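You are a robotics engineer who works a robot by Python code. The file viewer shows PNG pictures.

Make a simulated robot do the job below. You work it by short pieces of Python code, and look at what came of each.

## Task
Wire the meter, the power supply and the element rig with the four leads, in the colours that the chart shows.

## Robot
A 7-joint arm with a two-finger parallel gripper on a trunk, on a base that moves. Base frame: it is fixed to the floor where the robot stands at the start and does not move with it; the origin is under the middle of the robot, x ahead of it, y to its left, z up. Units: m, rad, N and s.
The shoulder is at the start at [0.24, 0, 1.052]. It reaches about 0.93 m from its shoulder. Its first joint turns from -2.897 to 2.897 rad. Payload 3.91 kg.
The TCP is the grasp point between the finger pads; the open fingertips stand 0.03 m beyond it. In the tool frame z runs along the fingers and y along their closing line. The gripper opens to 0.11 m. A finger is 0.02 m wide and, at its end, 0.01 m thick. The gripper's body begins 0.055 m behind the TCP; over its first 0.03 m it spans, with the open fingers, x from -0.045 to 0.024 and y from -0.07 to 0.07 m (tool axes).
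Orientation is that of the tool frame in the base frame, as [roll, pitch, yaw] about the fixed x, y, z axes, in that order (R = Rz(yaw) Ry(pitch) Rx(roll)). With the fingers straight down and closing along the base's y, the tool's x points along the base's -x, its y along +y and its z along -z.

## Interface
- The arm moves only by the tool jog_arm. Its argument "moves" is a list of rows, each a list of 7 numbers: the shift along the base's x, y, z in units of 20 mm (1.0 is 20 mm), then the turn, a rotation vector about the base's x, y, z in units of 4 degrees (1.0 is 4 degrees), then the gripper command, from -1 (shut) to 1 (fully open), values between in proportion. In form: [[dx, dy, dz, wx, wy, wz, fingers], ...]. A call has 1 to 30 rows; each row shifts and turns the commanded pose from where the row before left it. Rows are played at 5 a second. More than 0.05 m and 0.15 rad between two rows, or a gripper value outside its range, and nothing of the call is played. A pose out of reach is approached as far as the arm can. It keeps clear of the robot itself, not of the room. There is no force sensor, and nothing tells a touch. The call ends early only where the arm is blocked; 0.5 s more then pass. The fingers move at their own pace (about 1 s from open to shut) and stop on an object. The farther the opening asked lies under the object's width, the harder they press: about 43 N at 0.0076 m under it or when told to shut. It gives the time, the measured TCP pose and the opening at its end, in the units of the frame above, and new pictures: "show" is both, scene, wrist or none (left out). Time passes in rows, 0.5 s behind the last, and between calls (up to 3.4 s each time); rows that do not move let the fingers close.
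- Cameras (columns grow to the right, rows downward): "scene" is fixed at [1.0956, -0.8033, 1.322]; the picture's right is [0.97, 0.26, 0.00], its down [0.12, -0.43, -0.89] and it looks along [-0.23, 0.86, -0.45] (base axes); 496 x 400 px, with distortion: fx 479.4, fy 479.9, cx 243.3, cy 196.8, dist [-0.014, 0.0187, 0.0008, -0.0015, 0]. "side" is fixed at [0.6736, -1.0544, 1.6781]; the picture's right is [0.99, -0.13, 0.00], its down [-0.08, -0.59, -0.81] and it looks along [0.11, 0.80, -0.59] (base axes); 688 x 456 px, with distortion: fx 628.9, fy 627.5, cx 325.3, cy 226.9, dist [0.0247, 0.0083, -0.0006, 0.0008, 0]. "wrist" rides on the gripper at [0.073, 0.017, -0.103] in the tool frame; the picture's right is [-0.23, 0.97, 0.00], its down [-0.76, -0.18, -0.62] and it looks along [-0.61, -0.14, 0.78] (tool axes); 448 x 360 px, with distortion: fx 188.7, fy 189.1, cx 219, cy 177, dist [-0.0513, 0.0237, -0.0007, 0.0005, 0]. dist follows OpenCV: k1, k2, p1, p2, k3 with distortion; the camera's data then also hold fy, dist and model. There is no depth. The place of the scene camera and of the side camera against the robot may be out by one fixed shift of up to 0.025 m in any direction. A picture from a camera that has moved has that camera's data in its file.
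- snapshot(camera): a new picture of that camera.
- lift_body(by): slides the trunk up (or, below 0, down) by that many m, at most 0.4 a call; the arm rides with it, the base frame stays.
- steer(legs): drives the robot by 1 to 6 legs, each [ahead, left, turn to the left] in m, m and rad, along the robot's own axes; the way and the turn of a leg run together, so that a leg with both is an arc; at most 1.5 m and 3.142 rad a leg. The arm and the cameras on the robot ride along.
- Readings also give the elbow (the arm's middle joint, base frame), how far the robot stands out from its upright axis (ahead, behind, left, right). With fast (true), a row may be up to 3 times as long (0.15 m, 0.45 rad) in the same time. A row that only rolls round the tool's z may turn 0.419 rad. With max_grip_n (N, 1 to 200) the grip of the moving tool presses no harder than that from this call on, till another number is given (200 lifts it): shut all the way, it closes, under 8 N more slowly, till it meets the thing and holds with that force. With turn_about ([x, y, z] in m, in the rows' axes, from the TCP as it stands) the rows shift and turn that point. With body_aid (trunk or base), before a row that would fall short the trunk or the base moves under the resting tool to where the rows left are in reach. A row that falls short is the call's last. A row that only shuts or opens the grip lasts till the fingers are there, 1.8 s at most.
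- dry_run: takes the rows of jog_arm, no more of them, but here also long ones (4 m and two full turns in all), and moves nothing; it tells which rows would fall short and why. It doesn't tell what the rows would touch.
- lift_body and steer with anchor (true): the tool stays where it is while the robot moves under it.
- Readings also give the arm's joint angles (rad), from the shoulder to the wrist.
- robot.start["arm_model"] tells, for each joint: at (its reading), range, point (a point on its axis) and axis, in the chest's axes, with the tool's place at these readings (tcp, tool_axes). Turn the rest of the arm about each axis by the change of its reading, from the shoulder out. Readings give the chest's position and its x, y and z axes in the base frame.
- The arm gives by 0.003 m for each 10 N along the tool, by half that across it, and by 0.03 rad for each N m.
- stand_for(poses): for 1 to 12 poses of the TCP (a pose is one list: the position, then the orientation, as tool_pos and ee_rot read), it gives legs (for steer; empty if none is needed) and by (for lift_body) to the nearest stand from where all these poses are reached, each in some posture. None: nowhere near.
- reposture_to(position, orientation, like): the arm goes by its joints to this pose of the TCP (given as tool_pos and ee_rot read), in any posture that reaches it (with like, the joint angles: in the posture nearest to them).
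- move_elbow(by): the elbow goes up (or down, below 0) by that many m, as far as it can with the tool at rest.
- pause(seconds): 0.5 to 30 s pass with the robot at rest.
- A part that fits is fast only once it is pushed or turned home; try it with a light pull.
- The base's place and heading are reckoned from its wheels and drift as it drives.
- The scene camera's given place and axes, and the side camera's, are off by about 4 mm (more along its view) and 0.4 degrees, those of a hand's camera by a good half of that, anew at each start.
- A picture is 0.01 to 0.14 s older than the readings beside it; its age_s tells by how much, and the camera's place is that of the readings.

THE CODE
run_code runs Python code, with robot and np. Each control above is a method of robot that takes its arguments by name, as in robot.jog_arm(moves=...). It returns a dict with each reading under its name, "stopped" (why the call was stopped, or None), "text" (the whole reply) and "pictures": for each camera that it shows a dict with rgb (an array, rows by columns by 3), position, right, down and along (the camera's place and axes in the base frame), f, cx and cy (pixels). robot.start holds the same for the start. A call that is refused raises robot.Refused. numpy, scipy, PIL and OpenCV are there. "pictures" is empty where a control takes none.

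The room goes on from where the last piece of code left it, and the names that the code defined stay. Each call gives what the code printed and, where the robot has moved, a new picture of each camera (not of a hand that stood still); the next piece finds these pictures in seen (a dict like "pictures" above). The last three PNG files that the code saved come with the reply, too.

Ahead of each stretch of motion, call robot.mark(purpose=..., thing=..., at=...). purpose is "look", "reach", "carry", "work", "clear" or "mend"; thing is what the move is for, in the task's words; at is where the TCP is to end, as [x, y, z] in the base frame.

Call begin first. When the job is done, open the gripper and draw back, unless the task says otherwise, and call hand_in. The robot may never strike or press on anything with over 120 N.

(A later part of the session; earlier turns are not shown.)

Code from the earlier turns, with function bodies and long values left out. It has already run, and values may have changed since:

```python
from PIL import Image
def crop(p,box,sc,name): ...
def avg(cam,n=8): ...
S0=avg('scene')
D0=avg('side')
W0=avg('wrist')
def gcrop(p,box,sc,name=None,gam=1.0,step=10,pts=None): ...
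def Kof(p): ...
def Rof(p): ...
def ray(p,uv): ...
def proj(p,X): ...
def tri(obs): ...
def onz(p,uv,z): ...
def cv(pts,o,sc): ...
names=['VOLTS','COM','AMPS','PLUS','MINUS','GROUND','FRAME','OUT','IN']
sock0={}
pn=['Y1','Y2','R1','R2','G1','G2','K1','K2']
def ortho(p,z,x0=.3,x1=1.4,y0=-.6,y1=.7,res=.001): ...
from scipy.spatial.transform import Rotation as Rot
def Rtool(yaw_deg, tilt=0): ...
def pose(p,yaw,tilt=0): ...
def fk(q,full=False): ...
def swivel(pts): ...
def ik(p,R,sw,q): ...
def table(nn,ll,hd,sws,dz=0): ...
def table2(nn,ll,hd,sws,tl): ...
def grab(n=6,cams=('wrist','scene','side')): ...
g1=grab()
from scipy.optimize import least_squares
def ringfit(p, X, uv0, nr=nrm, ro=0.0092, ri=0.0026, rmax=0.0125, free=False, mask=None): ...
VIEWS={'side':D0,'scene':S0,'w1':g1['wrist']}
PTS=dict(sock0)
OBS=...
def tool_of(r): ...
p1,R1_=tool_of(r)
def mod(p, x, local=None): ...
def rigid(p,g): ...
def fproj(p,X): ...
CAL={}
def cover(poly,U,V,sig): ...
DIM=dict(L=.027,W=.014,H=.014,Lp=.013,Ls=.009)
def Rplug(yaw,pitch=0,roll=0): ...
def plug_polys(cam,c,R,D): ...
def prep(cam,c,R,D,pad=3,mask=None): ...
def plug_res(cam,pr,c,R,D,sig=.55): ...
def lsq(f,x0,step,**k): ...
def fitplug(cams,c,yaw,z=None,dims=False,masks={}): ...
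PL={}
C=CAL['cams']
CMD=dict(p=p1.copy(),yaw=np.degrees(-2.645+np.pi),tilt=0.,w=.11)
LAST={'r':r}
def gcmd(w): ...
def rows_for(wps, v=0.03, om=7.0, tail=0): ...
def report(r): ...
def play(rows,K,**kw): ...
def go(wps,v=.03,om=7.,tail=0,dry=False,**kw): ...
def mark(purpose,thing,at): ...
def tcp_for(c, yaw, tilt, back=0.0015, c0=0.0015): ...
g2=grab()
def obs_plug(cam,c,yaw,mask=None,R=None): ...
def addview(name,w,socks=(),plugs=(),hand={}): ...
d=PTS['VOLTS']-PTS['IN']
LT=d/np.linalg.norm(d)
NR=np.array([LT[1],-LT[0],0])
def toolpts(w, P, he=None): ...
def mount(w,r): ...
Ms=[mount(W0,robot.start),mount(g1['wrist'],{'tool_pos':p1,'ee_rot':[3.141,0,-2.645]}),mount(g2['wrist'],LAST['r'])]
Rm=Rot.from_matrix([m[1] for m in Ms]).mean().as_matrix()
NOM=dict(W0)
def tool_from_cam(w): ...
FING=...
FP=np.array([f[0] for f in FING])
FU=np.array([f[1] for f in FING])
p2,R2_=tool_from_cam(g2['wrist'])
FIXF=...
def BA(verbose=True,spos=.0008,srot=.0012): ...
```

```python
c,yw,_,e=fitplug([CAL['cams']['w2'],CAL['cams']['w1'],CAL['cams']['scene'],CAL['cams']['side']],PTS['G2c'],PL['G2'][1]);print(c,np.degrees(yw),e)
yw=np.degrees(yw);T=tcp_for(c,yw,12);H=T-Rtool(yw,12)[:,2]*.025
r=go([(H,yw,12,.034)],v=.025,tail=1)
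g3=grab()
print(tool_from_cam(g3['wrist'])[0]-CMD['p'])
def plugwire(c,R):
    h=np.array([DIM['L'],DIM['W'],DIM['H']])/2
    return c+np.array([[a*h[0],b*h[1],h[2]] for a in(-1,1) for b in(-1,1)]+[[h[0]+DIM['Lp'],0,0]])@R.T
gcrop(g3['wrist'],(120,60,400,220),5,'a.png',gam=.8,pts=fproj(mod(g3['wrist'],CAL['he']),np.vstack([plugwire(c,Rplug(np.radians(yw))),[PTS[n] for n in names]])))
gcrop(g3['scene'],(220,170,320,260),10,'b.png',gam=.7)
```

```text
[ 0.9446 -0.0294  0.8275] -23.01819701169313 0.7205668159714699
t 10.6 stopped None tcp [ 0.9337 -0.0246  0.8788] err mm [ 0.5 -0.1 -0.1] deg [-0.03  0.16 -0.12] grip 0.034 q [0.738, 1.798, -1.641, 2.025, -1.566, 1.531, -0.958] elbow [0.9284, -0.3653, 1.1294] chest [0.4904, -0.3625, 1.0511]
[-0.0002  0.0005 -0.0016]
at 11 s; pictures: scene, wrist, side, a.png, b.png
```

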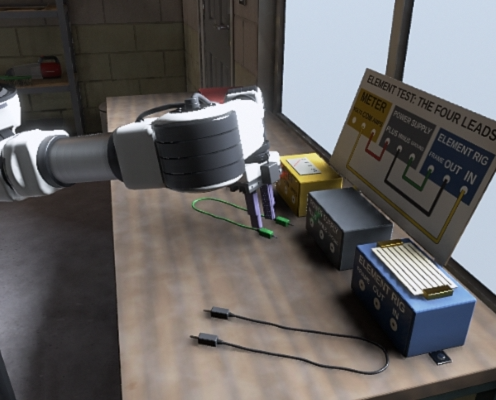

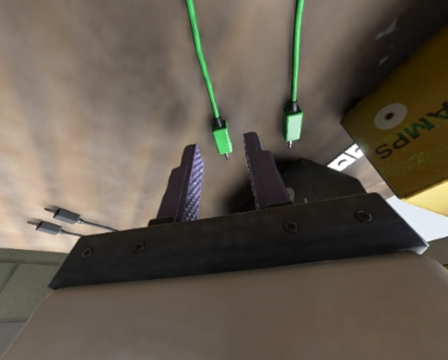

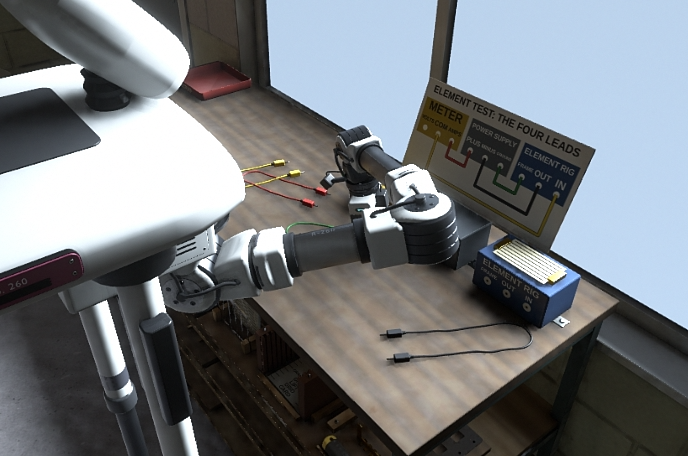

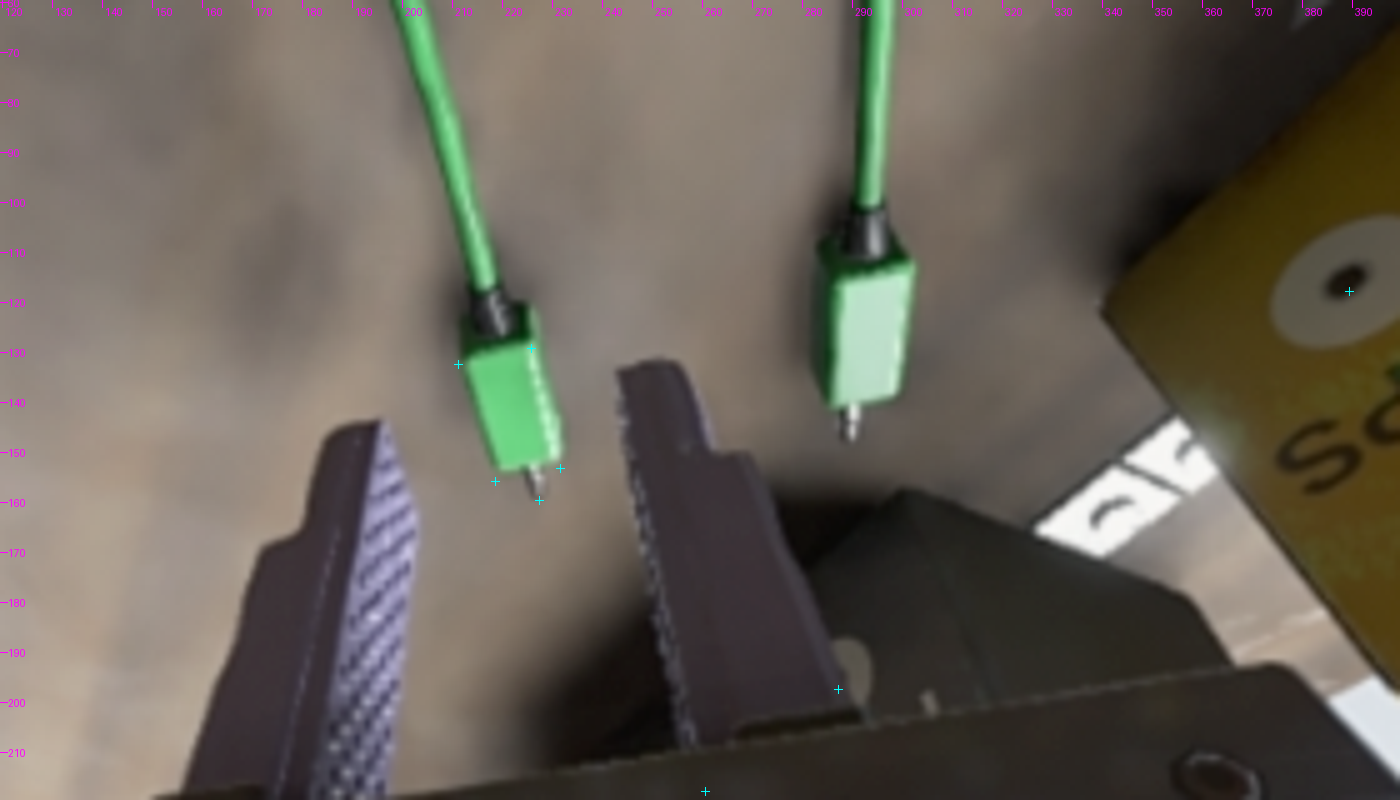

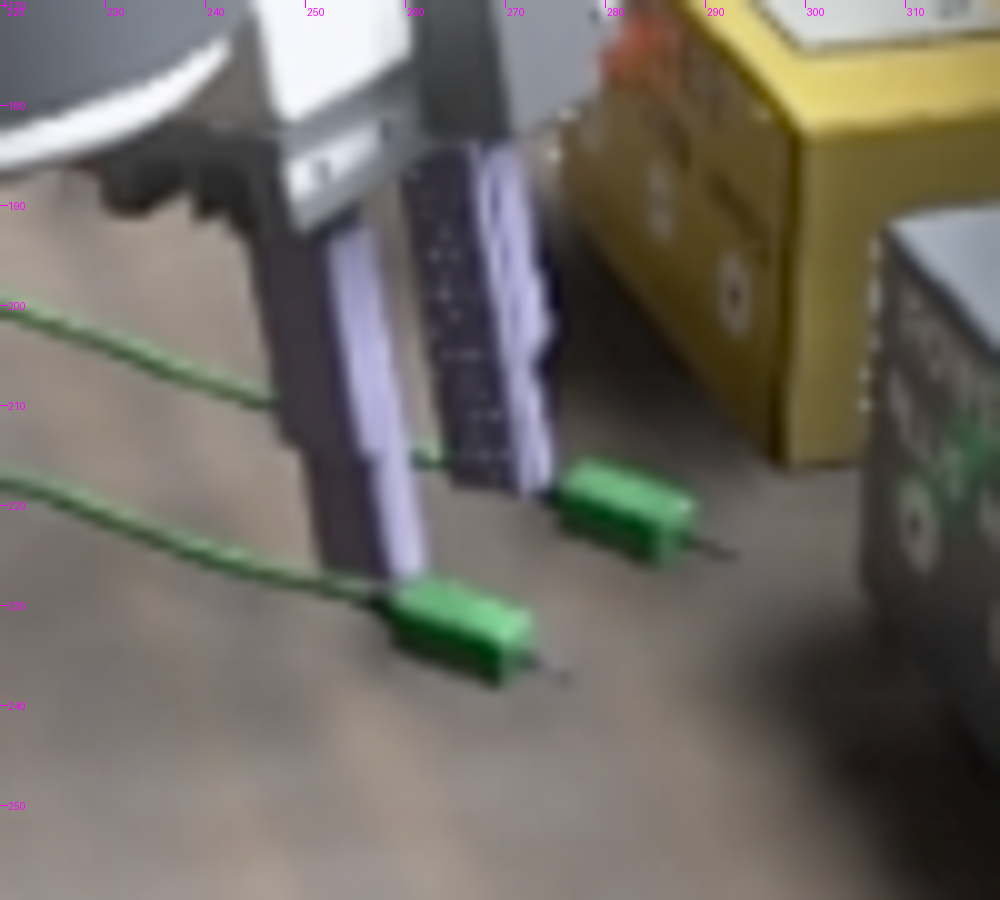

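```python
def wcam(w,p,R):
    q=dict(w);q['position']=p+R@NOM['position'];M=R@Rm;q['right'],q['down'],q['along']=M.T;return q
def wnow(g):
    Rr=Rot.from_matrix([Rtool(CMD['yaw'],CMD['tilt']),tool_of(LAST['r'])[1],tool_from_cam(g['wrist'])[1]]).mean().as_matrix()
    return wcam(g['wrist'],CMD['p'].copy(),Rr)
VIEWS['w1']=wcam(g1['wrist'],p1,tool_from_cam(g1['wrist'])[1])
VIEWS['w2']=wcam(g2['wrist'],np.array([0.9132,-0.0156,0.9749]),tool_from_cam(g2['wrist'])[1])
addview('w3',wnow(g3),['AMPS'],['G1','G2','K1','K2'],{'m_br':cv((1100,310),(120,60),5)})
FING+=[([.01,-.017,.03],cv((381,419),(120,60),5)),([-.01,-.017,.03],cv((420,517),(120,60),5)),([.01,.017,.03],cv((616,370),(120,60),5))]
FP=np.array([f[0] for f in FING]);FU=np.array([f[1] for f in FING])
FIXF+=[('scene','w3',[.01,.017,.03],cv((451,487),(220,170),10),.6),('scene','w3',[-.01,.017,.03],cv((522,496),(220,170),10),.6)]
BA(spos=.0005)
C=CAL['cams']
for k in('G1','G2'):
    print(k,fitplug([C['w3'],C['w2'],C['scene'],C['side']],PTS[k+'c'],PL[k][1],dims=True))
```

```text
AMPS [ 0.8922 -0.0893] 0.8444234439945129 3.2109612493642965
G1 [0.6792 0.1343]
G2 [0.7728 0.0287]
K1 [ 0.6363 -0.3546]
K2 [ 0.613  -0.2719]
cost 51.55793579362225 n 207
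he [-0.0024 -0.0028  0.0032 -0.0028  0.0012 -0.0016] [0.0003 0.0006 0.0008 0.0016 0.0018 0.0017] finger [-0.0004  0.0008 -0.0003] [0.0002 0.0002 0.0008]
w1 [ 0.0002  0.      0.0003 -0.0001  0.0004  0.0008] [ 0.8824 -0.221   1.1923]
w2 [ 0.0002  0.0003 -0.0009 -0.0007  0.0004 -0.0003] [ 0.913  -0.0152  0.9758]
w3 [-0.0005 -0.0001  0.0008  0.0001 -0.0004 -0.0003] [ 0.9332 -0.0253  0.8782]
VOLTS [0.9369 0.1666 0.852 ] [0.0008 0.0008 0.001 ]
COM [0.9598 0.1245 0.852 ] [0.0007 0.0007 0.001 ]
AMPS [0.9828 0.0825 0.852 ] [0.0007 0.0006 0.001 ]
PLUS [ 1.0325 -0.0088  0.8521] [0.0006 0.0006 0.001 ]
MINUS [ 1.0554 -0.051   0.8521] [0.0006 0.0006 0.001 ]
GROUND [ 1.0784 -0.0932  0.8521] [0.0006 0.0006 0.001 ]
FRAME [ 1.1331 -0.193   0.852 ] [0.0007 0.0007 0.001 ]
OUT [ 1.156  -0.2351  0.852 ] [0.0008 0.0008 0.001 ]
IN [ 1.1789 -0.2772  0.852 ] [0.0009 0.0008 0.001 ]
Y1c [0.7695 0.3716 0.8265] [0.0012 0.0019 0.0011]
Y2c [0.8046 0.3126 0.8265] [0.0011 0.0017 0.0011]
R1c [0.8605 0.218  0.8266] [0.0009 0.0012 0.0011]
R2c [0.8214 0.1719 0.8266] [0.0008 0.0011 0.0011]
G1c [0.9693 0.0251 0.8267] [0.0006 0.0005 0.001 ]
G2c [ 0.9452 -0.0298  0.8266] [0.0005 0.0005 0.001 ]
K1c [ 0.9221 -0.283   0.8263] [0.0007 0.0007 0.001 ]
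K2c [ 0.921  -0.343   0.8263] [0.0007 0.0008 0.001 ]
[[-0.08, 0.42], [-0.46, 1.04], [0.63, 0.24], [0.19, -0.17], [0.45, -0.37], [-0.23, -0.47], [-0.65, -0.72], [0.5, -0.28], [-0.38, 0.38], [-0.21, -0.14]]
G1 (array([0.9696, 0.0252, 0.8265]), np.float64(-0.40861215239528714), {'L': np.float64(0.026175367906630775), 'W': np.float64(0.01124877434060824), 'H': np.float64(0.011128525381432103), 'Lp': np.float64(0.012018707693987725), 'Ls': np.float64(0.010422763910274635)}, np.float64(0.844245070808467))
G2 (array([ 0.9452, -0.03  ,  0.8263]), np.float64(-0.409257346619209), {'L': np.float64(0.02670691162166718), 'W': np.float64(0.011390460252827717), 'H': np.float64(0.012322709542546953), 'Lp': np.float64(0.011285746359747207), 'Ls': np.float64(0.009666493716323318)}, np.float64(0.8159479122315749))
at 11 s; pictures: none, as the robot has not moved
```

```python
DIM.update(L=.0265,W=.0115,H=.0115,Lp=.012,Ls=.0095)
c=np.array([.9452,-.0299,.8265]);yw=-23.3;T=tcp_for(c,yw,12,back=.002,c0=.0016)
def close(w=0.):
    K=np.r_[CMD['p'],CMD['yaw'],CMD['tilt'],w];return play([[0.]*6+[gcmd(w)]],K)
rows,K=rows_for([(T,yw,12,.028)],v=.011)
rows+=[[0.]*6+[-1.]];K[5]=0
r=play(rows,K)
g4=grab()
HOLD=dict(c=Rtool(yw,12).T@(c-T),R=Rtool(yw,12).T@Rplug(np.radians(yw)));print(HOLD)
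def tcam(w): 
    q=mod(NOM,CAL['he']);q['fl']=w['fl'];q['rgb']=w['rgb'];return q
gcrop(g4['wrist'],(170,100,280,220),8,'a.png',gam=.8,pts=fproj(tcam(g4['wrist']),plugwire(HOLD['c'],HOLD['R'])))
gcrop(g4['scene'],(235,195,305,255),14,'b.png',gam=.7,pts=fproj(C['scene'],plugwire(c,Rplug(np.radians(yw)))))
```

```text
t 12.7 stopped None tcp [ 0.9392 -0.026   0.8532] err mm [ 1.1  0.8 -0.3] deg [-0.07  0.06  0.04] grip 0.0117 q [0.733, 1.768, -1.691, 2.018, -1.616, 1.499, -0.956] elbow [0.9316, -0.3655, 1.1188] chest [0.4904, -0.3625, 1.0511]
{'c': array([-0.002,  0.   ,  0.028]), 'R': array([[-0.9781, -0.    , -0.2079],
       [ 0.    ,  1.    ,  0.    ],
       [ 0.2079, -0.    , -0.9781]])}
at 13 s; pictures: scene, wrist, side, a.png, b.png
```

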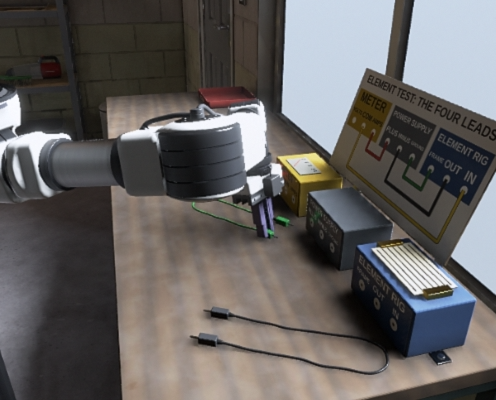

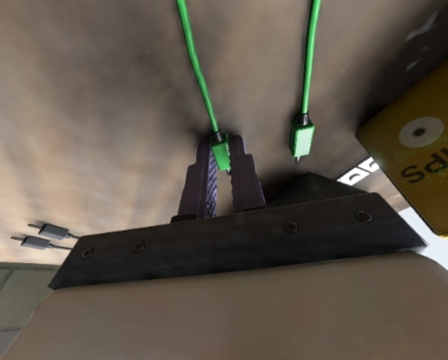

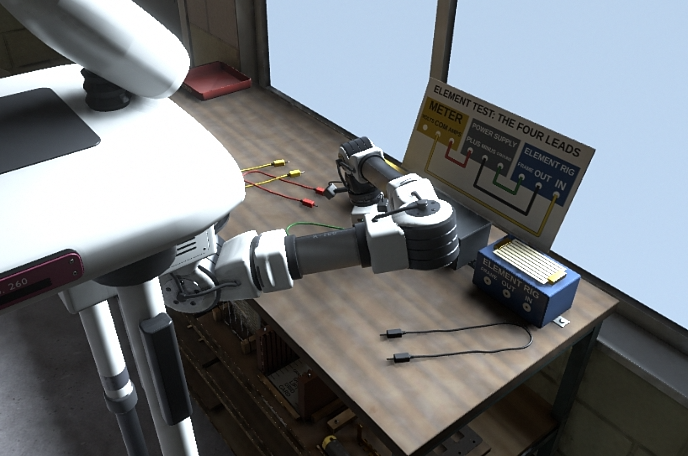

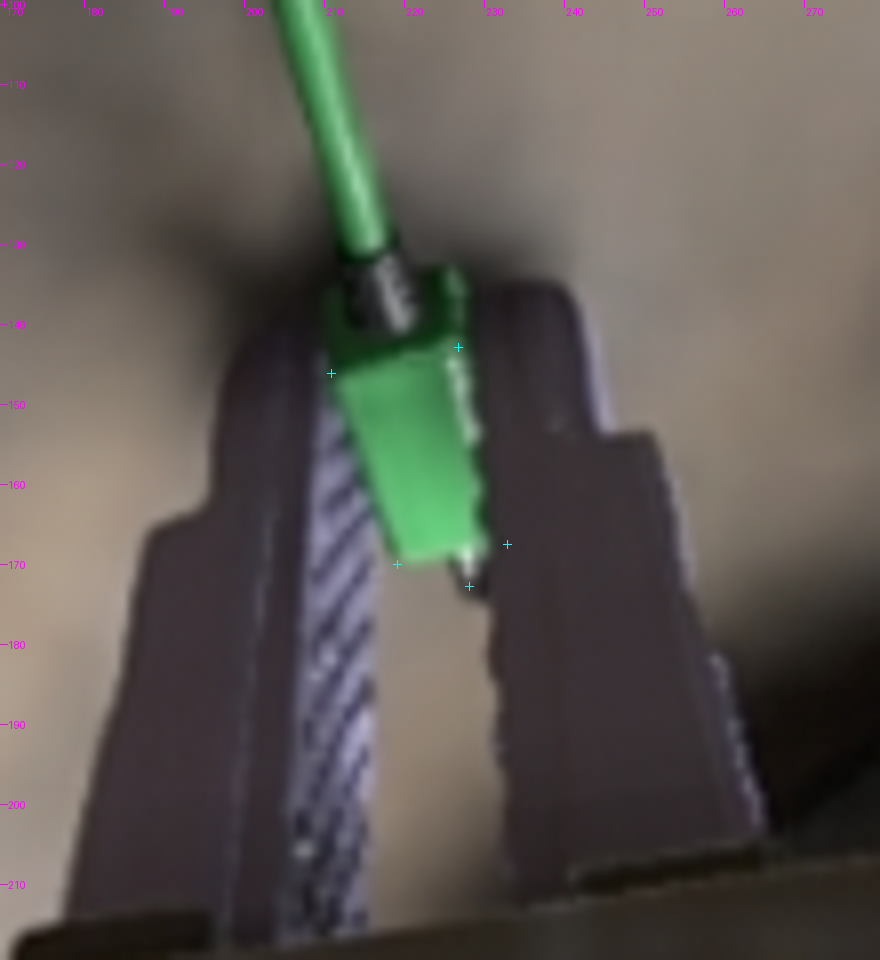

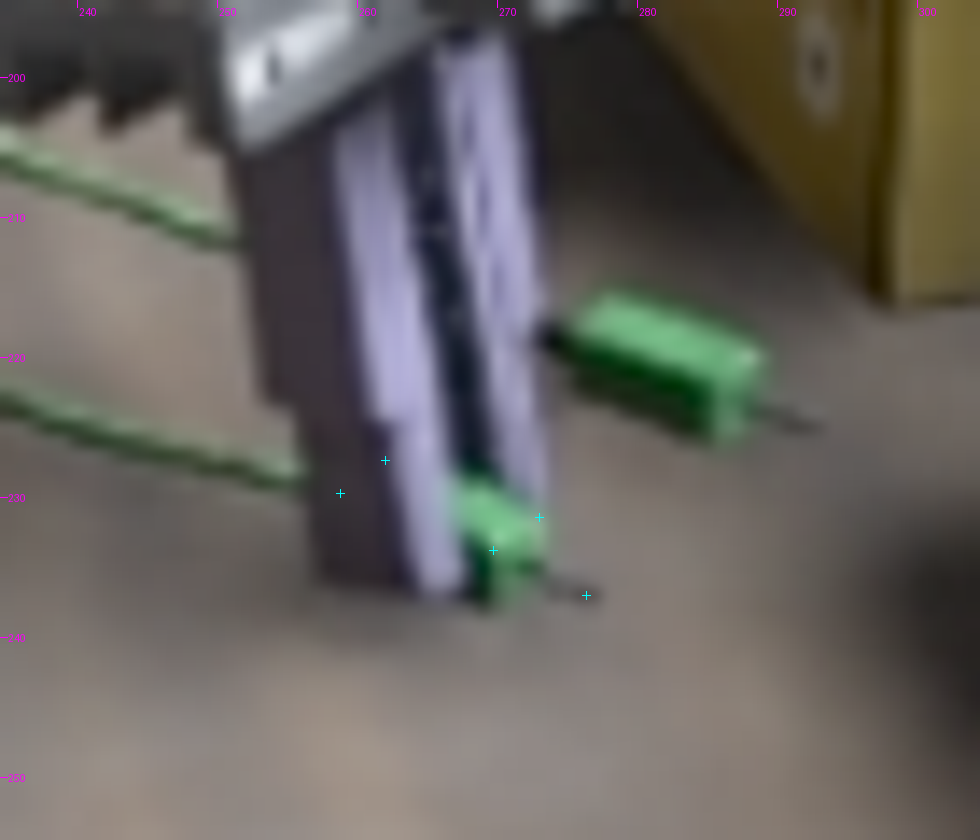

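```python
DIM.update(Lp=.013)
d=PTS['VOLTS']-PTS['IN'];d[2]=0;LT=d/np.linalg.norm(d);NR=np.array([LT[1],-LT[0],0]);YAW=np.degrees(np.arctan2(NR[1],NR[0]));UP=np.array([0,0,1.])
for b in range(3):
    d=PTS[names[3*b]]-PTS[names[3*b+2]];print(np.degrees(np.arctan2(-d[0],d[1])),np.linalg.norm(d)/2,PTS[names[3*b+1]]@NR)
print(YAW)
def tip_tool(): return HOLD['c']+HOLD['R'][:,0]*(DIM['L']/2+DIM['Lp'])
def tcp_sock(n,gap,tilt,yaw=None):
    return PTS[n]-NR*gap-Rtool(YAW if yaw is None else yaw,tilt)@tip_tool()
E=tcp_sock('FRAME',.012,12);p0=CMD['p'].copy()
wps=[(p0+UP*.028-LT*.012-NR*.003,CMD['yaw']+3,12,0),((p0+E)/2-NR*.025+UP*.028,10,12,0),(E-NR*.025+LT*.012+UP*.005,YAW-1,12,0),(E,YAW,12,0)]
go(wps,dry=True)
mark('carry','green lead',tcp_sock('FRAME',-.013,12))
r=go(wps,v=.028,tail=1)
g5=grab()
def show_ins(g,n,w=None,sc=None):
    w=mod(wnow(g),CAL['he']) if w is None else w
    R=Rtool(CMD['yaw'],CMD['tilt']);pw=plugwire(CMD['p']+R@HOLD['c'],R@HOLD['R']);S=np.array([PTS[k] for k in names])
    gcrop(g['wrist'],(130,115,320,220),7,'a.png',gam=.65,pts=fproj(w,np.vstack([pw,S])))
    u,v=fproj(C['scene'],PTS[n])[0].astype(int)
    a=gcrop(g['scene'],(u-40,v-28,u+16,v+22),14,gam=.55,pts=fproj(C['scene'],np.vstack([pw,S])))
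    u,v=fproj(C['side'],PTS[n])[0].astype(int)
    b=gcrop(g['side'],(u-32,v-22,u+20,v+28),14,gam=.55,pts=fproj(C['side'],np.vstack([pw,S])))
    im=Image.new('RGB',(a.width+b.width,a.height));im.paste(a,(0,0));im.paste(b,(a.width,0));im.save('b.png')
show_ins(g5,'FRAME')
```

```text
28.623217854724025 0.04789697601035869 0.9022679640429437
28.579175998098947 0.04802532082450865 0.9021513821203706
28.572854046944038 0.04792960343857735 0.9022763196581143
28.609174938040884
12 every row is in reach
t 15.7 stopped None tcp [ 1.0938 -0.2165  0.8788] err mm [ 1.1 -1.5 -0.2] deg [-0.04  0.14 -0.03] grip 0.0118 q [1.269, 1.691, -1.592, 1.866, -1.578, 1.344, -2.534] elbow [0.86, -0.5371, 1.0953] chest [0.4905, -0.3627, 1.0526]
at 16 s; pictures: scene, wrist, side, a.png, b.png
```

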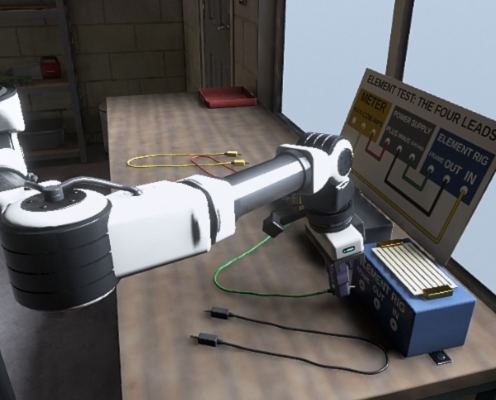

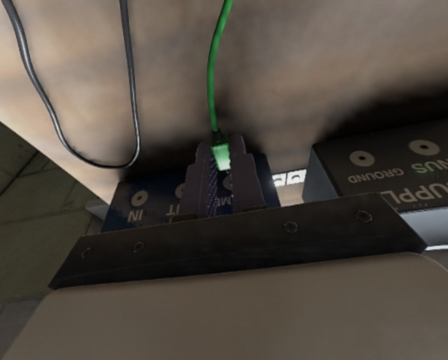

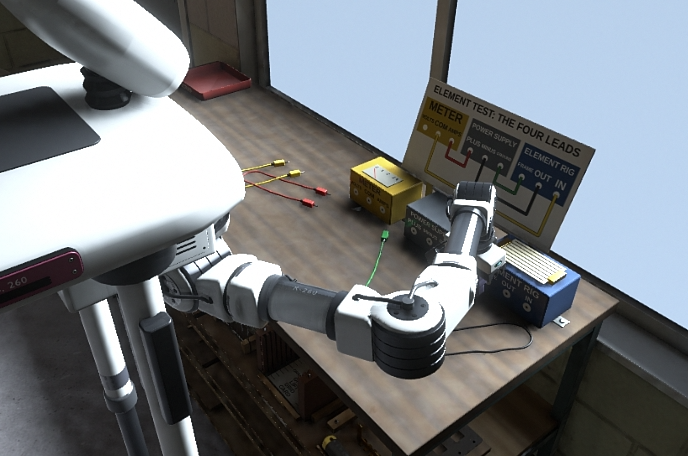

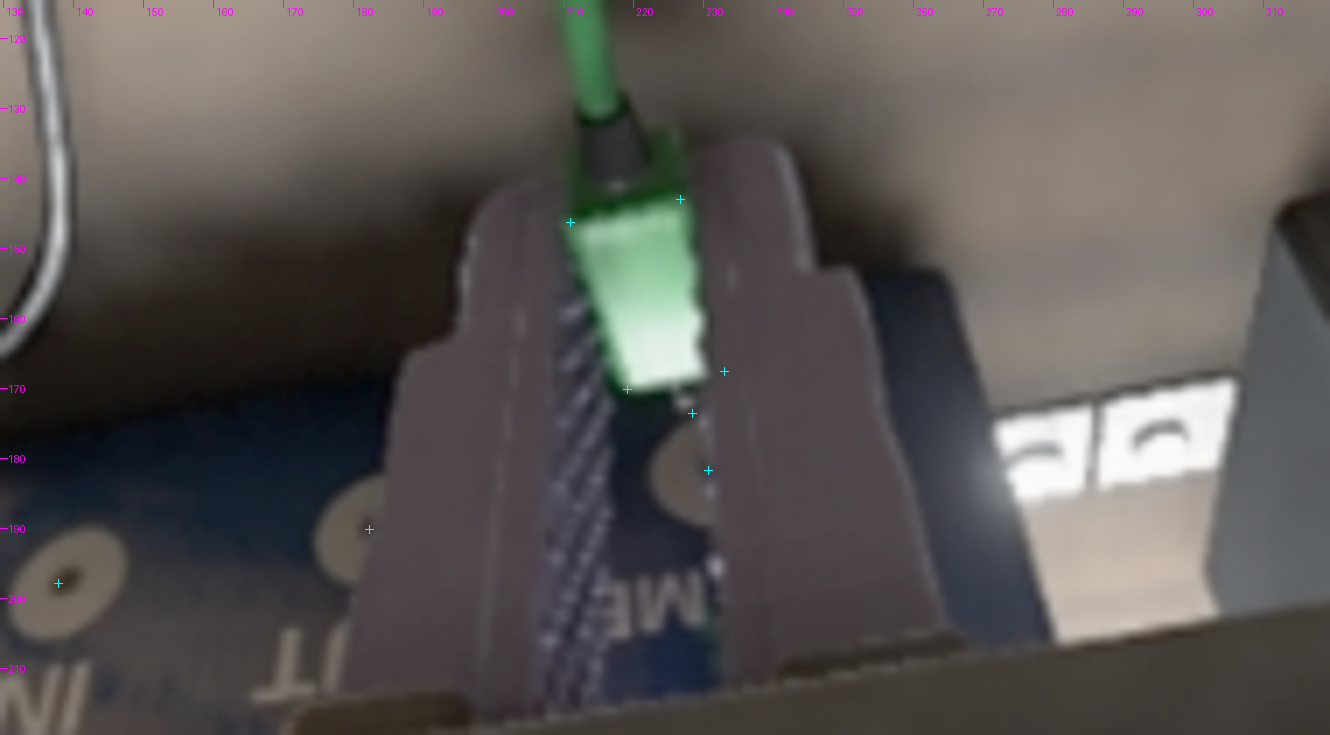

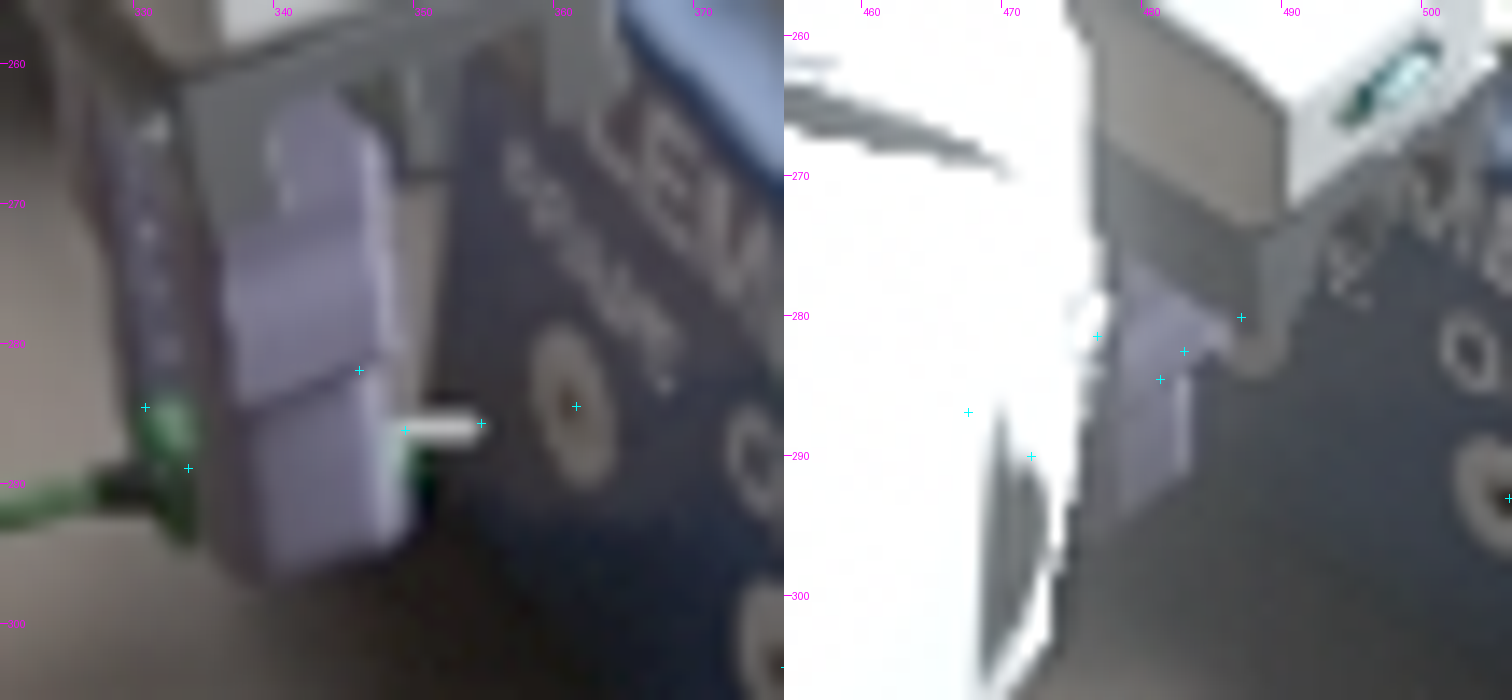

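```python
def gapmask(U,V): return (U>217.5)&(U<228.3+(V-160)*.06)&(V>175)
def leftmask(U,V): return U<186-(V-166)*.19-2
def rightmask(U,V): return U>251+(V-153)*.25+2.5
def addview2(name,g,socks):
    w=wnow(g);VIEWS[name]=w;cam=mod(w,CAL['he'])
    for n,m in socks:
        uv=fproj(cam,PTS[n])[0];f=ringfit(cam,PTS[n],uv,nr=NR,ro=.0090,ri=.0025,rmax=.0115,mask=m);print(n,uv,f[0][:2]-uv,round(f[0][2],2),round(f[1],2));OBS.append((name,n,f[0][:2],.15 if m is None else .35))
addview2('w5',g5,[('IN',None),('GROUND',None),('MINUS',None),('OUT',leftmask),('FRAME',gapmask)])
BA(spos=.0005);C=CAL['cams']
def offs(n,v):
    p,R=CAL['tools'][v];t=p+R@tip_tool();d=PTS[n]-t;print('socket minus tip: ahead,left,up mm',np.array([d@NR,d@LT,d[2]])*1e3,'pin dir',(R@HOLD['R'][:,0])@np.c_[NR,LT,UP]);return t,d
t,d=offs('FRAME','w5')
print('scene tip pred',fproj(C['scene'],t),'socket',fproj(C['scene'],PTS['FRAME']),ringfit(g5['scene'],sock0['FRAME'],(361.7,284.5),ro=.0091,ri=.0027))
gs=g5['scene']['fl'].mean(2);print(np.round(gs[282:291,347:358]).astype(int))
print(np.round(g5['wrist']['fl'].mean(2)[167:178,222:233]).astype(int), fproj(tcam(g5['wrist']),tip_tool()))
print('jac scene',[(fproj(C['scene'],t+a*.001)-fproj(C['scene'],t))[0] for a in(NR,LT,UP)])
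print('jac wrist',[(fproj(C['w5'],t+a*.001)-fproj(C['w5'],t))[0] for a in(NR,LT,UP)])
```

```text
IN [137.8661 197.8808] [ 1.254  -0.0914] 0.61 3.01
GROUND [359.8643 158.7714] [ 1.7834 -0.7571] 0.58 3.18
MINUS [421.6608 147.7937] [ 2.0904 -0.9081] 0.7 3.01
OUT [182.2704 190.1463] [ 1.1088 -0.1516] 0.54 1.36
FRAME [230.7813 181.6661] [ 1.1513 -0.0973] 0.52 1.66
cost 54.33263866273644 n 217
he [-0.0025 -0.0028  0.0033 -0.003   0.0016 -0.0015] [0.0003 0.0006 0.0008 0.0015 0.0015 0.0015] finger [-0.0004  0.0008 -0.0004] [0.0002 0.0002 0.0008]
w1 [ 0.0005 -0.0001  0.0004 -0.0001  0.0007  0.0003] [ 0.8824 -0.2207  1.1921]
w2 [ 0.0002  0.0002 -0.0011 -0.0006  0.0005 -0.0007] [ 0.9127 -0.0151  0.9758]
w3 [-0.0005 -0.0002  0.0005  0.0001 -0.0004 -0.0006] [ 0.933  -0.0251  0.8784]
w5 [-0.0004  0.0003  0.     -0.0002 -0.0007  0.0012] [ 1.0931 -0.2154  0.8792]
VOLTS [0.9364 0.1664 0.8524] [0.0007 0.0007 0.0009]
COM [0.9594 0.1244 0.8524] [0.0006 0.0006 0.0009]
AMPS [0.9823 0.0825 0.8524] [0.0006 0.0005 0.0009]
PLUS [ 1.032  -0.0087  0.8524] [0.0005 0.0005 0.0009]
MINUS [ 1.055  -0.0508  0.8524] [0.0005 0.0004 0.0009]
GROUND [ 1.0779 -0.0928  0.8524] [0.0005 0.0004 0.0009]
FRAME [ 1.1326 -0.1925  0.8523] [0.0005 0.0005 0.0009]
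OUT [ 1.1555 -0.2345  0.8523] [0.0006 0.0005 0.0009]
IN [ 1.1785 -0.2764  0.8523] [0.0006 0.0006 0.0009]
Y1c [0.7691 0.371  0.8268] [0.0011 0.0017 0.001 ]
Y2c [0.8042 0.3121 0.8268] [0.001  0.0016 0.001 ]
R1c [0.8602 0.2178 0.827 ] [0.0008 0.0011 0.001 ]
R2c [0.8211 0.1718 0.8269] [0.0008 0.0011 0.001 ]
G1c [0.9689 0.0252 0.827 ] [0.0005 0.0005 0.0009]
G2c [ 0.9449 -0.0296  0.8269] [0.0005 0.0004 0.0009]
K1c [ 0.922  -0.2825  0.8266] [0.0006 0.0006 0.0009]
K2c [ 0.921  -0.3424  0.8266] [0.0006 0.0006 0.0009]
[[-0.05, 0.42], [-0.44, 1.04], [0.64, 0.23], [0.16, -0.16], [0.42, -0.36], [-0.17, -0.48], [-0.6, -0.73], [0.55, -0.29], [-0.34, 0.37], [-0.22, -0.14]]
socket minus tip: ahead,left,up mm [11.7328  1.2261  0.237 ] pin dir [ 1.     -0.0024 -0.0015]
scene tip pred [[355.3503 286.2902]] socket [[361.6703 284.545 ]] (array([361.3928, 284.5161,   0.4935]), np.float64(2.3909883174856312))
[[ 82  79  70  66  34  16  16  16  16  16  16]
 [108  90  69  65  28  14  16  16  15  16  15]
 [110  92  65  59  20   9  11  13  15  16  16]
 [105  93  74  71  55  54  55  48  18  14  16]
 [100 114 128 146 143 143 142 125  47  13  16]
 [ 92 117 120  74  61  63  63  56  19  12  15]
 [ 88 118 114  39   7   9  12  13  11  13  14]
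 [ 85 115  91  28   8   8   9  12  12  13  14]
 [ 82 112  76  20   2   4   9   9  11  12  14]]
[[216 222 224 223 223 222 220 194 104  39  34]
 [214 218 218 212 204 186 169 144  94  46  34]
 [181 160 143 127 122  94  76  61  46  35  35]
 [ 83  67  52  47  66  35  18  22  30  35  37]
 [ 13   9   6  12  35  45  36  29  36  38  37]
 [  7   8   9  10  38  82  72  38  34  40  38]
 [  9   9  10  11  22  43  37  28  39  43  38]
 [  8  10  10  10  11  16  20  33  57  49  39]
 [  9  10  10  10  12  23  32  45  71  53  38]
 [ 10   9   9  12  25  38  42  45  55  49  38]
 [  9   8  11  23  40  44  43  42  47  52  40]] [[228.4214 173.4523]]
jac scene [array([ 0.5701, -0.1002]), array([-0.2891, -0.3721]), array([ 0.0675, -0.5099])]
jac wrist [array([0.2076, 0.7085]), array([ 1.1096, -0.2039]), array([0.0893, 0.861 ])]
at 16 s; pictures: none, as the robot has not moved
```

```python
p0=CMD['p'].copy();A=p0+LT*.0011+NR*.0118   # pin tip at the socket's mouth
mark('work','green lead',A+NR*.013)
r=go([(A-NR*.005,YAW,12,0),(A+NR*.005,YAW,12,0)],v=.005,tail=1)
g6=grab();show_ins(g6,'FRAME')
def localpose(g,socks,verbose=True,sp=.0015,sr=.003):
    w=wnow(g);cam=mod(w,CAL['he']);U=[];X=[];S=[]
    for n,m in socks:
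        uv=fproj(cam,PTS[n])[0];f=ringfit(cam,PTS[n],uv,nr=NR,ro=.0090,ri=.0025,rmax=.0115,mask=m)
        if verbose: print(' ',n,uv.round(1),(f[0][:2]-uv).round(2),round(f[0][2],2),round(f[1],1))
        U.append(f[0][:2]);X.append(PTS[n]);S.append(.15 if m is None else .3)
    U=np.array(U);X=np.array(X);S=np.array(S)[:,None]
    s=least_squares(lambda x:np.r_[((fproj(mod(mod(w,x),CAL['he']),X)-U)/S).ravel(),x[:3]/sp,x[3:]/sr],np.zeros(6),x_scale=.001,loss='soft_l1',f_scale=2)
    p,R=tool_from_cam(mod(w,s.x));B=np.c_[NR,LT,UP]
    print('  cost',round(s.cost,1),'tool-cmd (ahead,left,up)',((p-CMD['p'])@B*1e3).round(2),'rot deg',np.degrees(Rot.from_matrix(R@Rtool(CMD['yaw'],CMD['tilt']).T).as_rotvec()@B).round(2))
    return p,R
CAL['tools']['x']=localpose(g6,[('IN',None),('GROUND',None),('MINUS',None),('OUT',leftmask)]);offs('FRAME','x')
```

```text
t 17.2 stopped None tcp [ 1.1071 -0.2066  0.8789] err mm [ 0.2 -0.6 -0.1] deg [-0.31  0.51 -0.16] grip 0.0118 q [1.225, 1.689, -1.597, 1.808, -1.573, 1.351, -2.546] elbow [0.8691, -0.527, 1.097] chest [0.4905, -0.3629, 1.0525]
  IN [128.1 188.9] [1.13 0.75] 0.55 3.4
  GROUND [367.1 144.5] [-0.21  0.91] 0.64 3.4
  MINUS [436.  131.6] [-0.6   0.89] 0.58 7.7
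  OUT [175.1 180.2] [0.76 0.87] 0.6 3.2
  cost 0.6 tool-cmd (ahead,left,up) [-1.23 -0.22  0.07] rot deg [ 0.02  0.41 -0.23]
socket minus tip: ahead,left,up mm [-3.5651 -0.1259  0.5589] pin dir [ 1.     -0.0039 -0.0072]
at 17 s; pictures: scene, wrist, side, a.png, b.png
```

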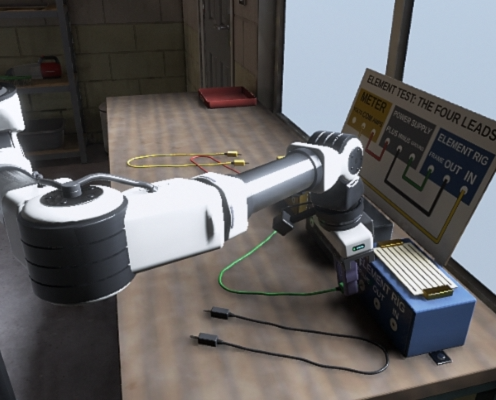

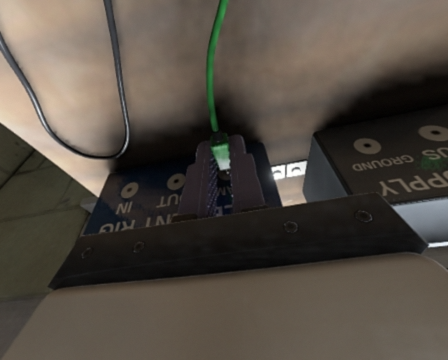

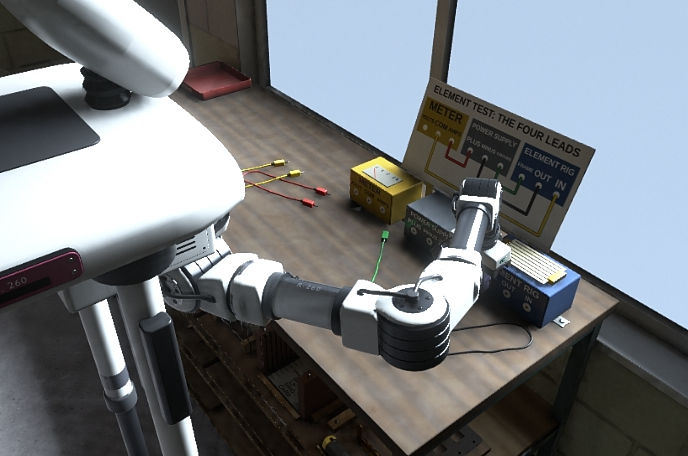

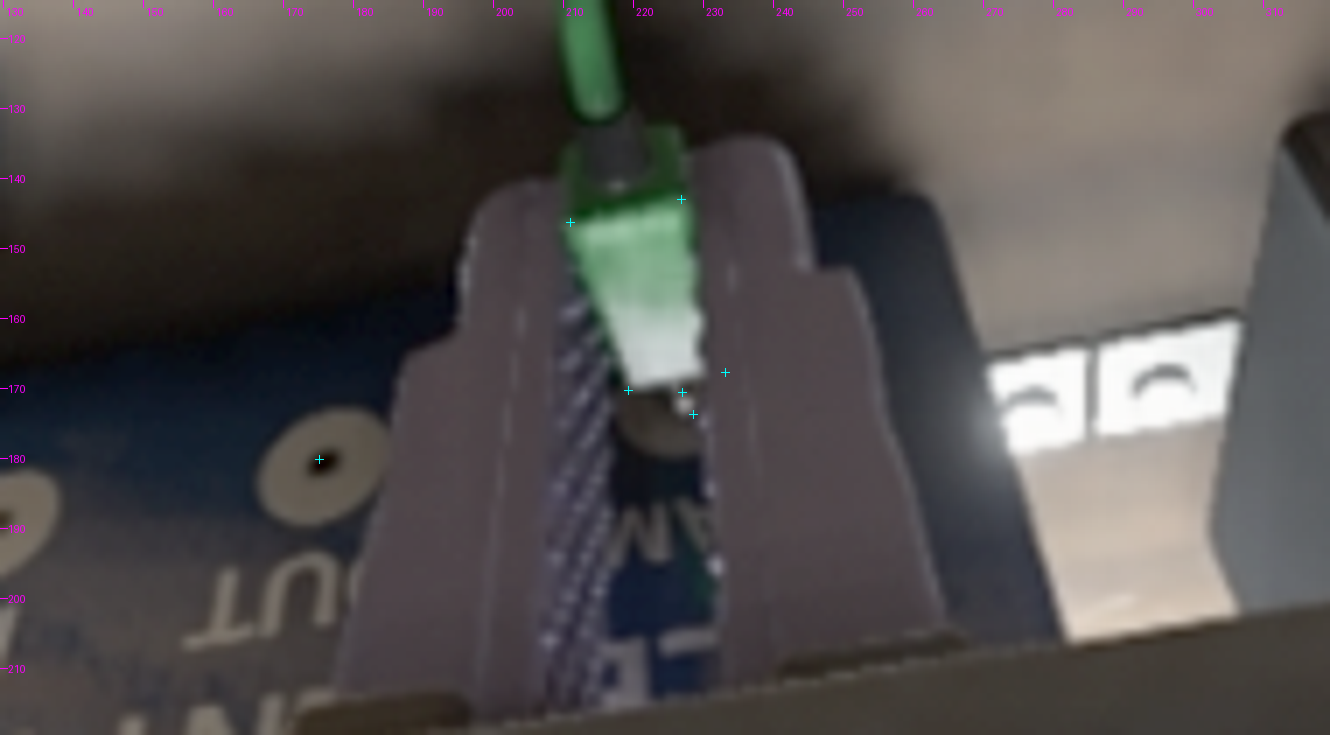

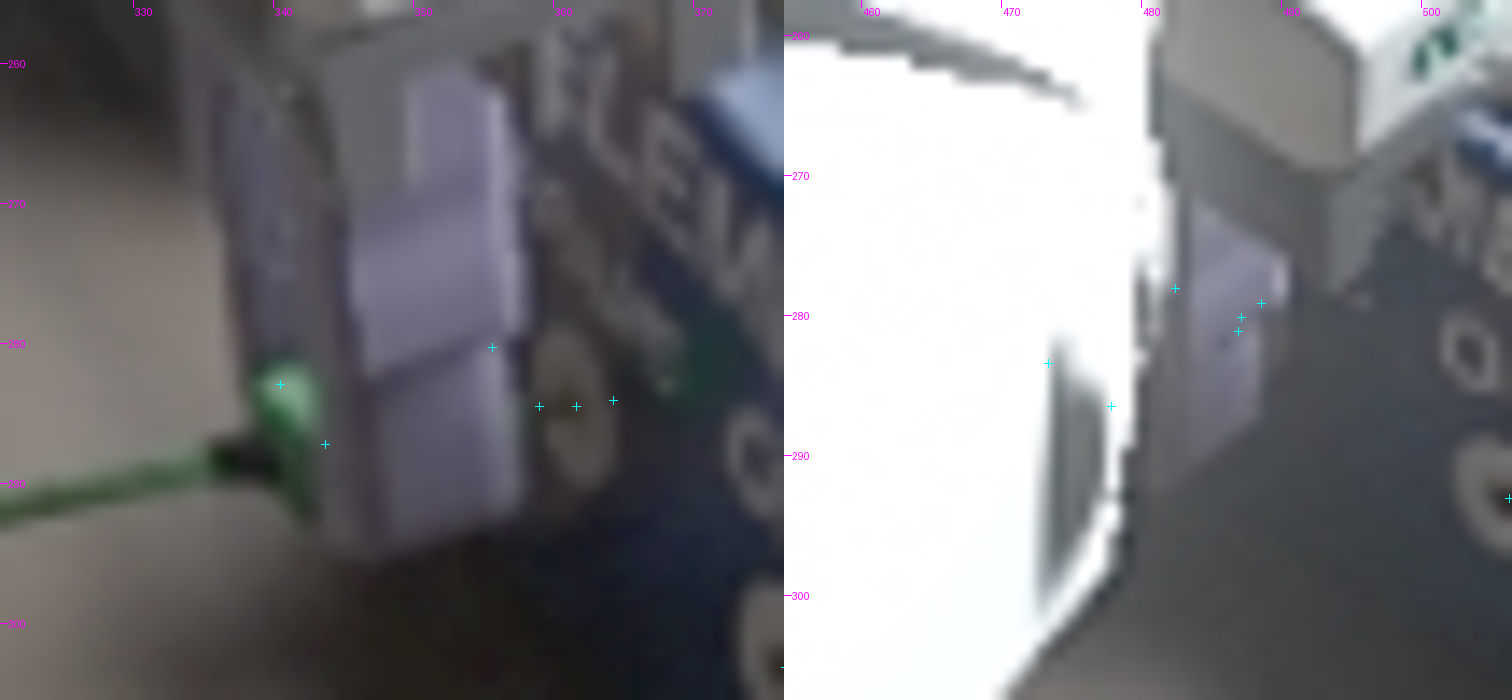

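```python
r=go([(A+NR*.010,YAW,12,0)],v=.003,tail=1)
g7=grab();show_ins(g7,'FRAME')
CAL['tools']['x']=localpose(g7,[('IN',None),('GROUND',None),('OUT',leftmask)]);offs('FRAME','x')
```

```text
t 18.4 stopped None tcp [ 1.1113 -0.2046  0.8799] err mm [ 0.  -1.   0.9] deg [-0.34  0.69 -0.04] grip 0.0118 q [1.213, 1.689, -1.599, 1.789, -1.569, 1.354, -2.555] elbow [0.8754, -0.5228, 1.0967] chest [0.4903, -0.3629, 1.0526]
  IN [124.8 185.9] [1.69 1.04] 0.61 3.1
  GROUND [369.3 139.8] [-0.42  1.73] 0.65 3.1
  OUT [172.8 176.8] [1.28 1.19] 0.59 2.7
  cost 0.8 tool-cmd (ahead,left,up) [-1.92 -0.37  0.13] rot deg [ 0.04  0.55 -0.11]
socket minus tip: ahead,left,up mm [-7.8091 -0.042   0.579 ] pin dir [ 1.     -0.002  -0.0095]
at 18 s; pictures: scene, wrist, side, a.png, b.png
```

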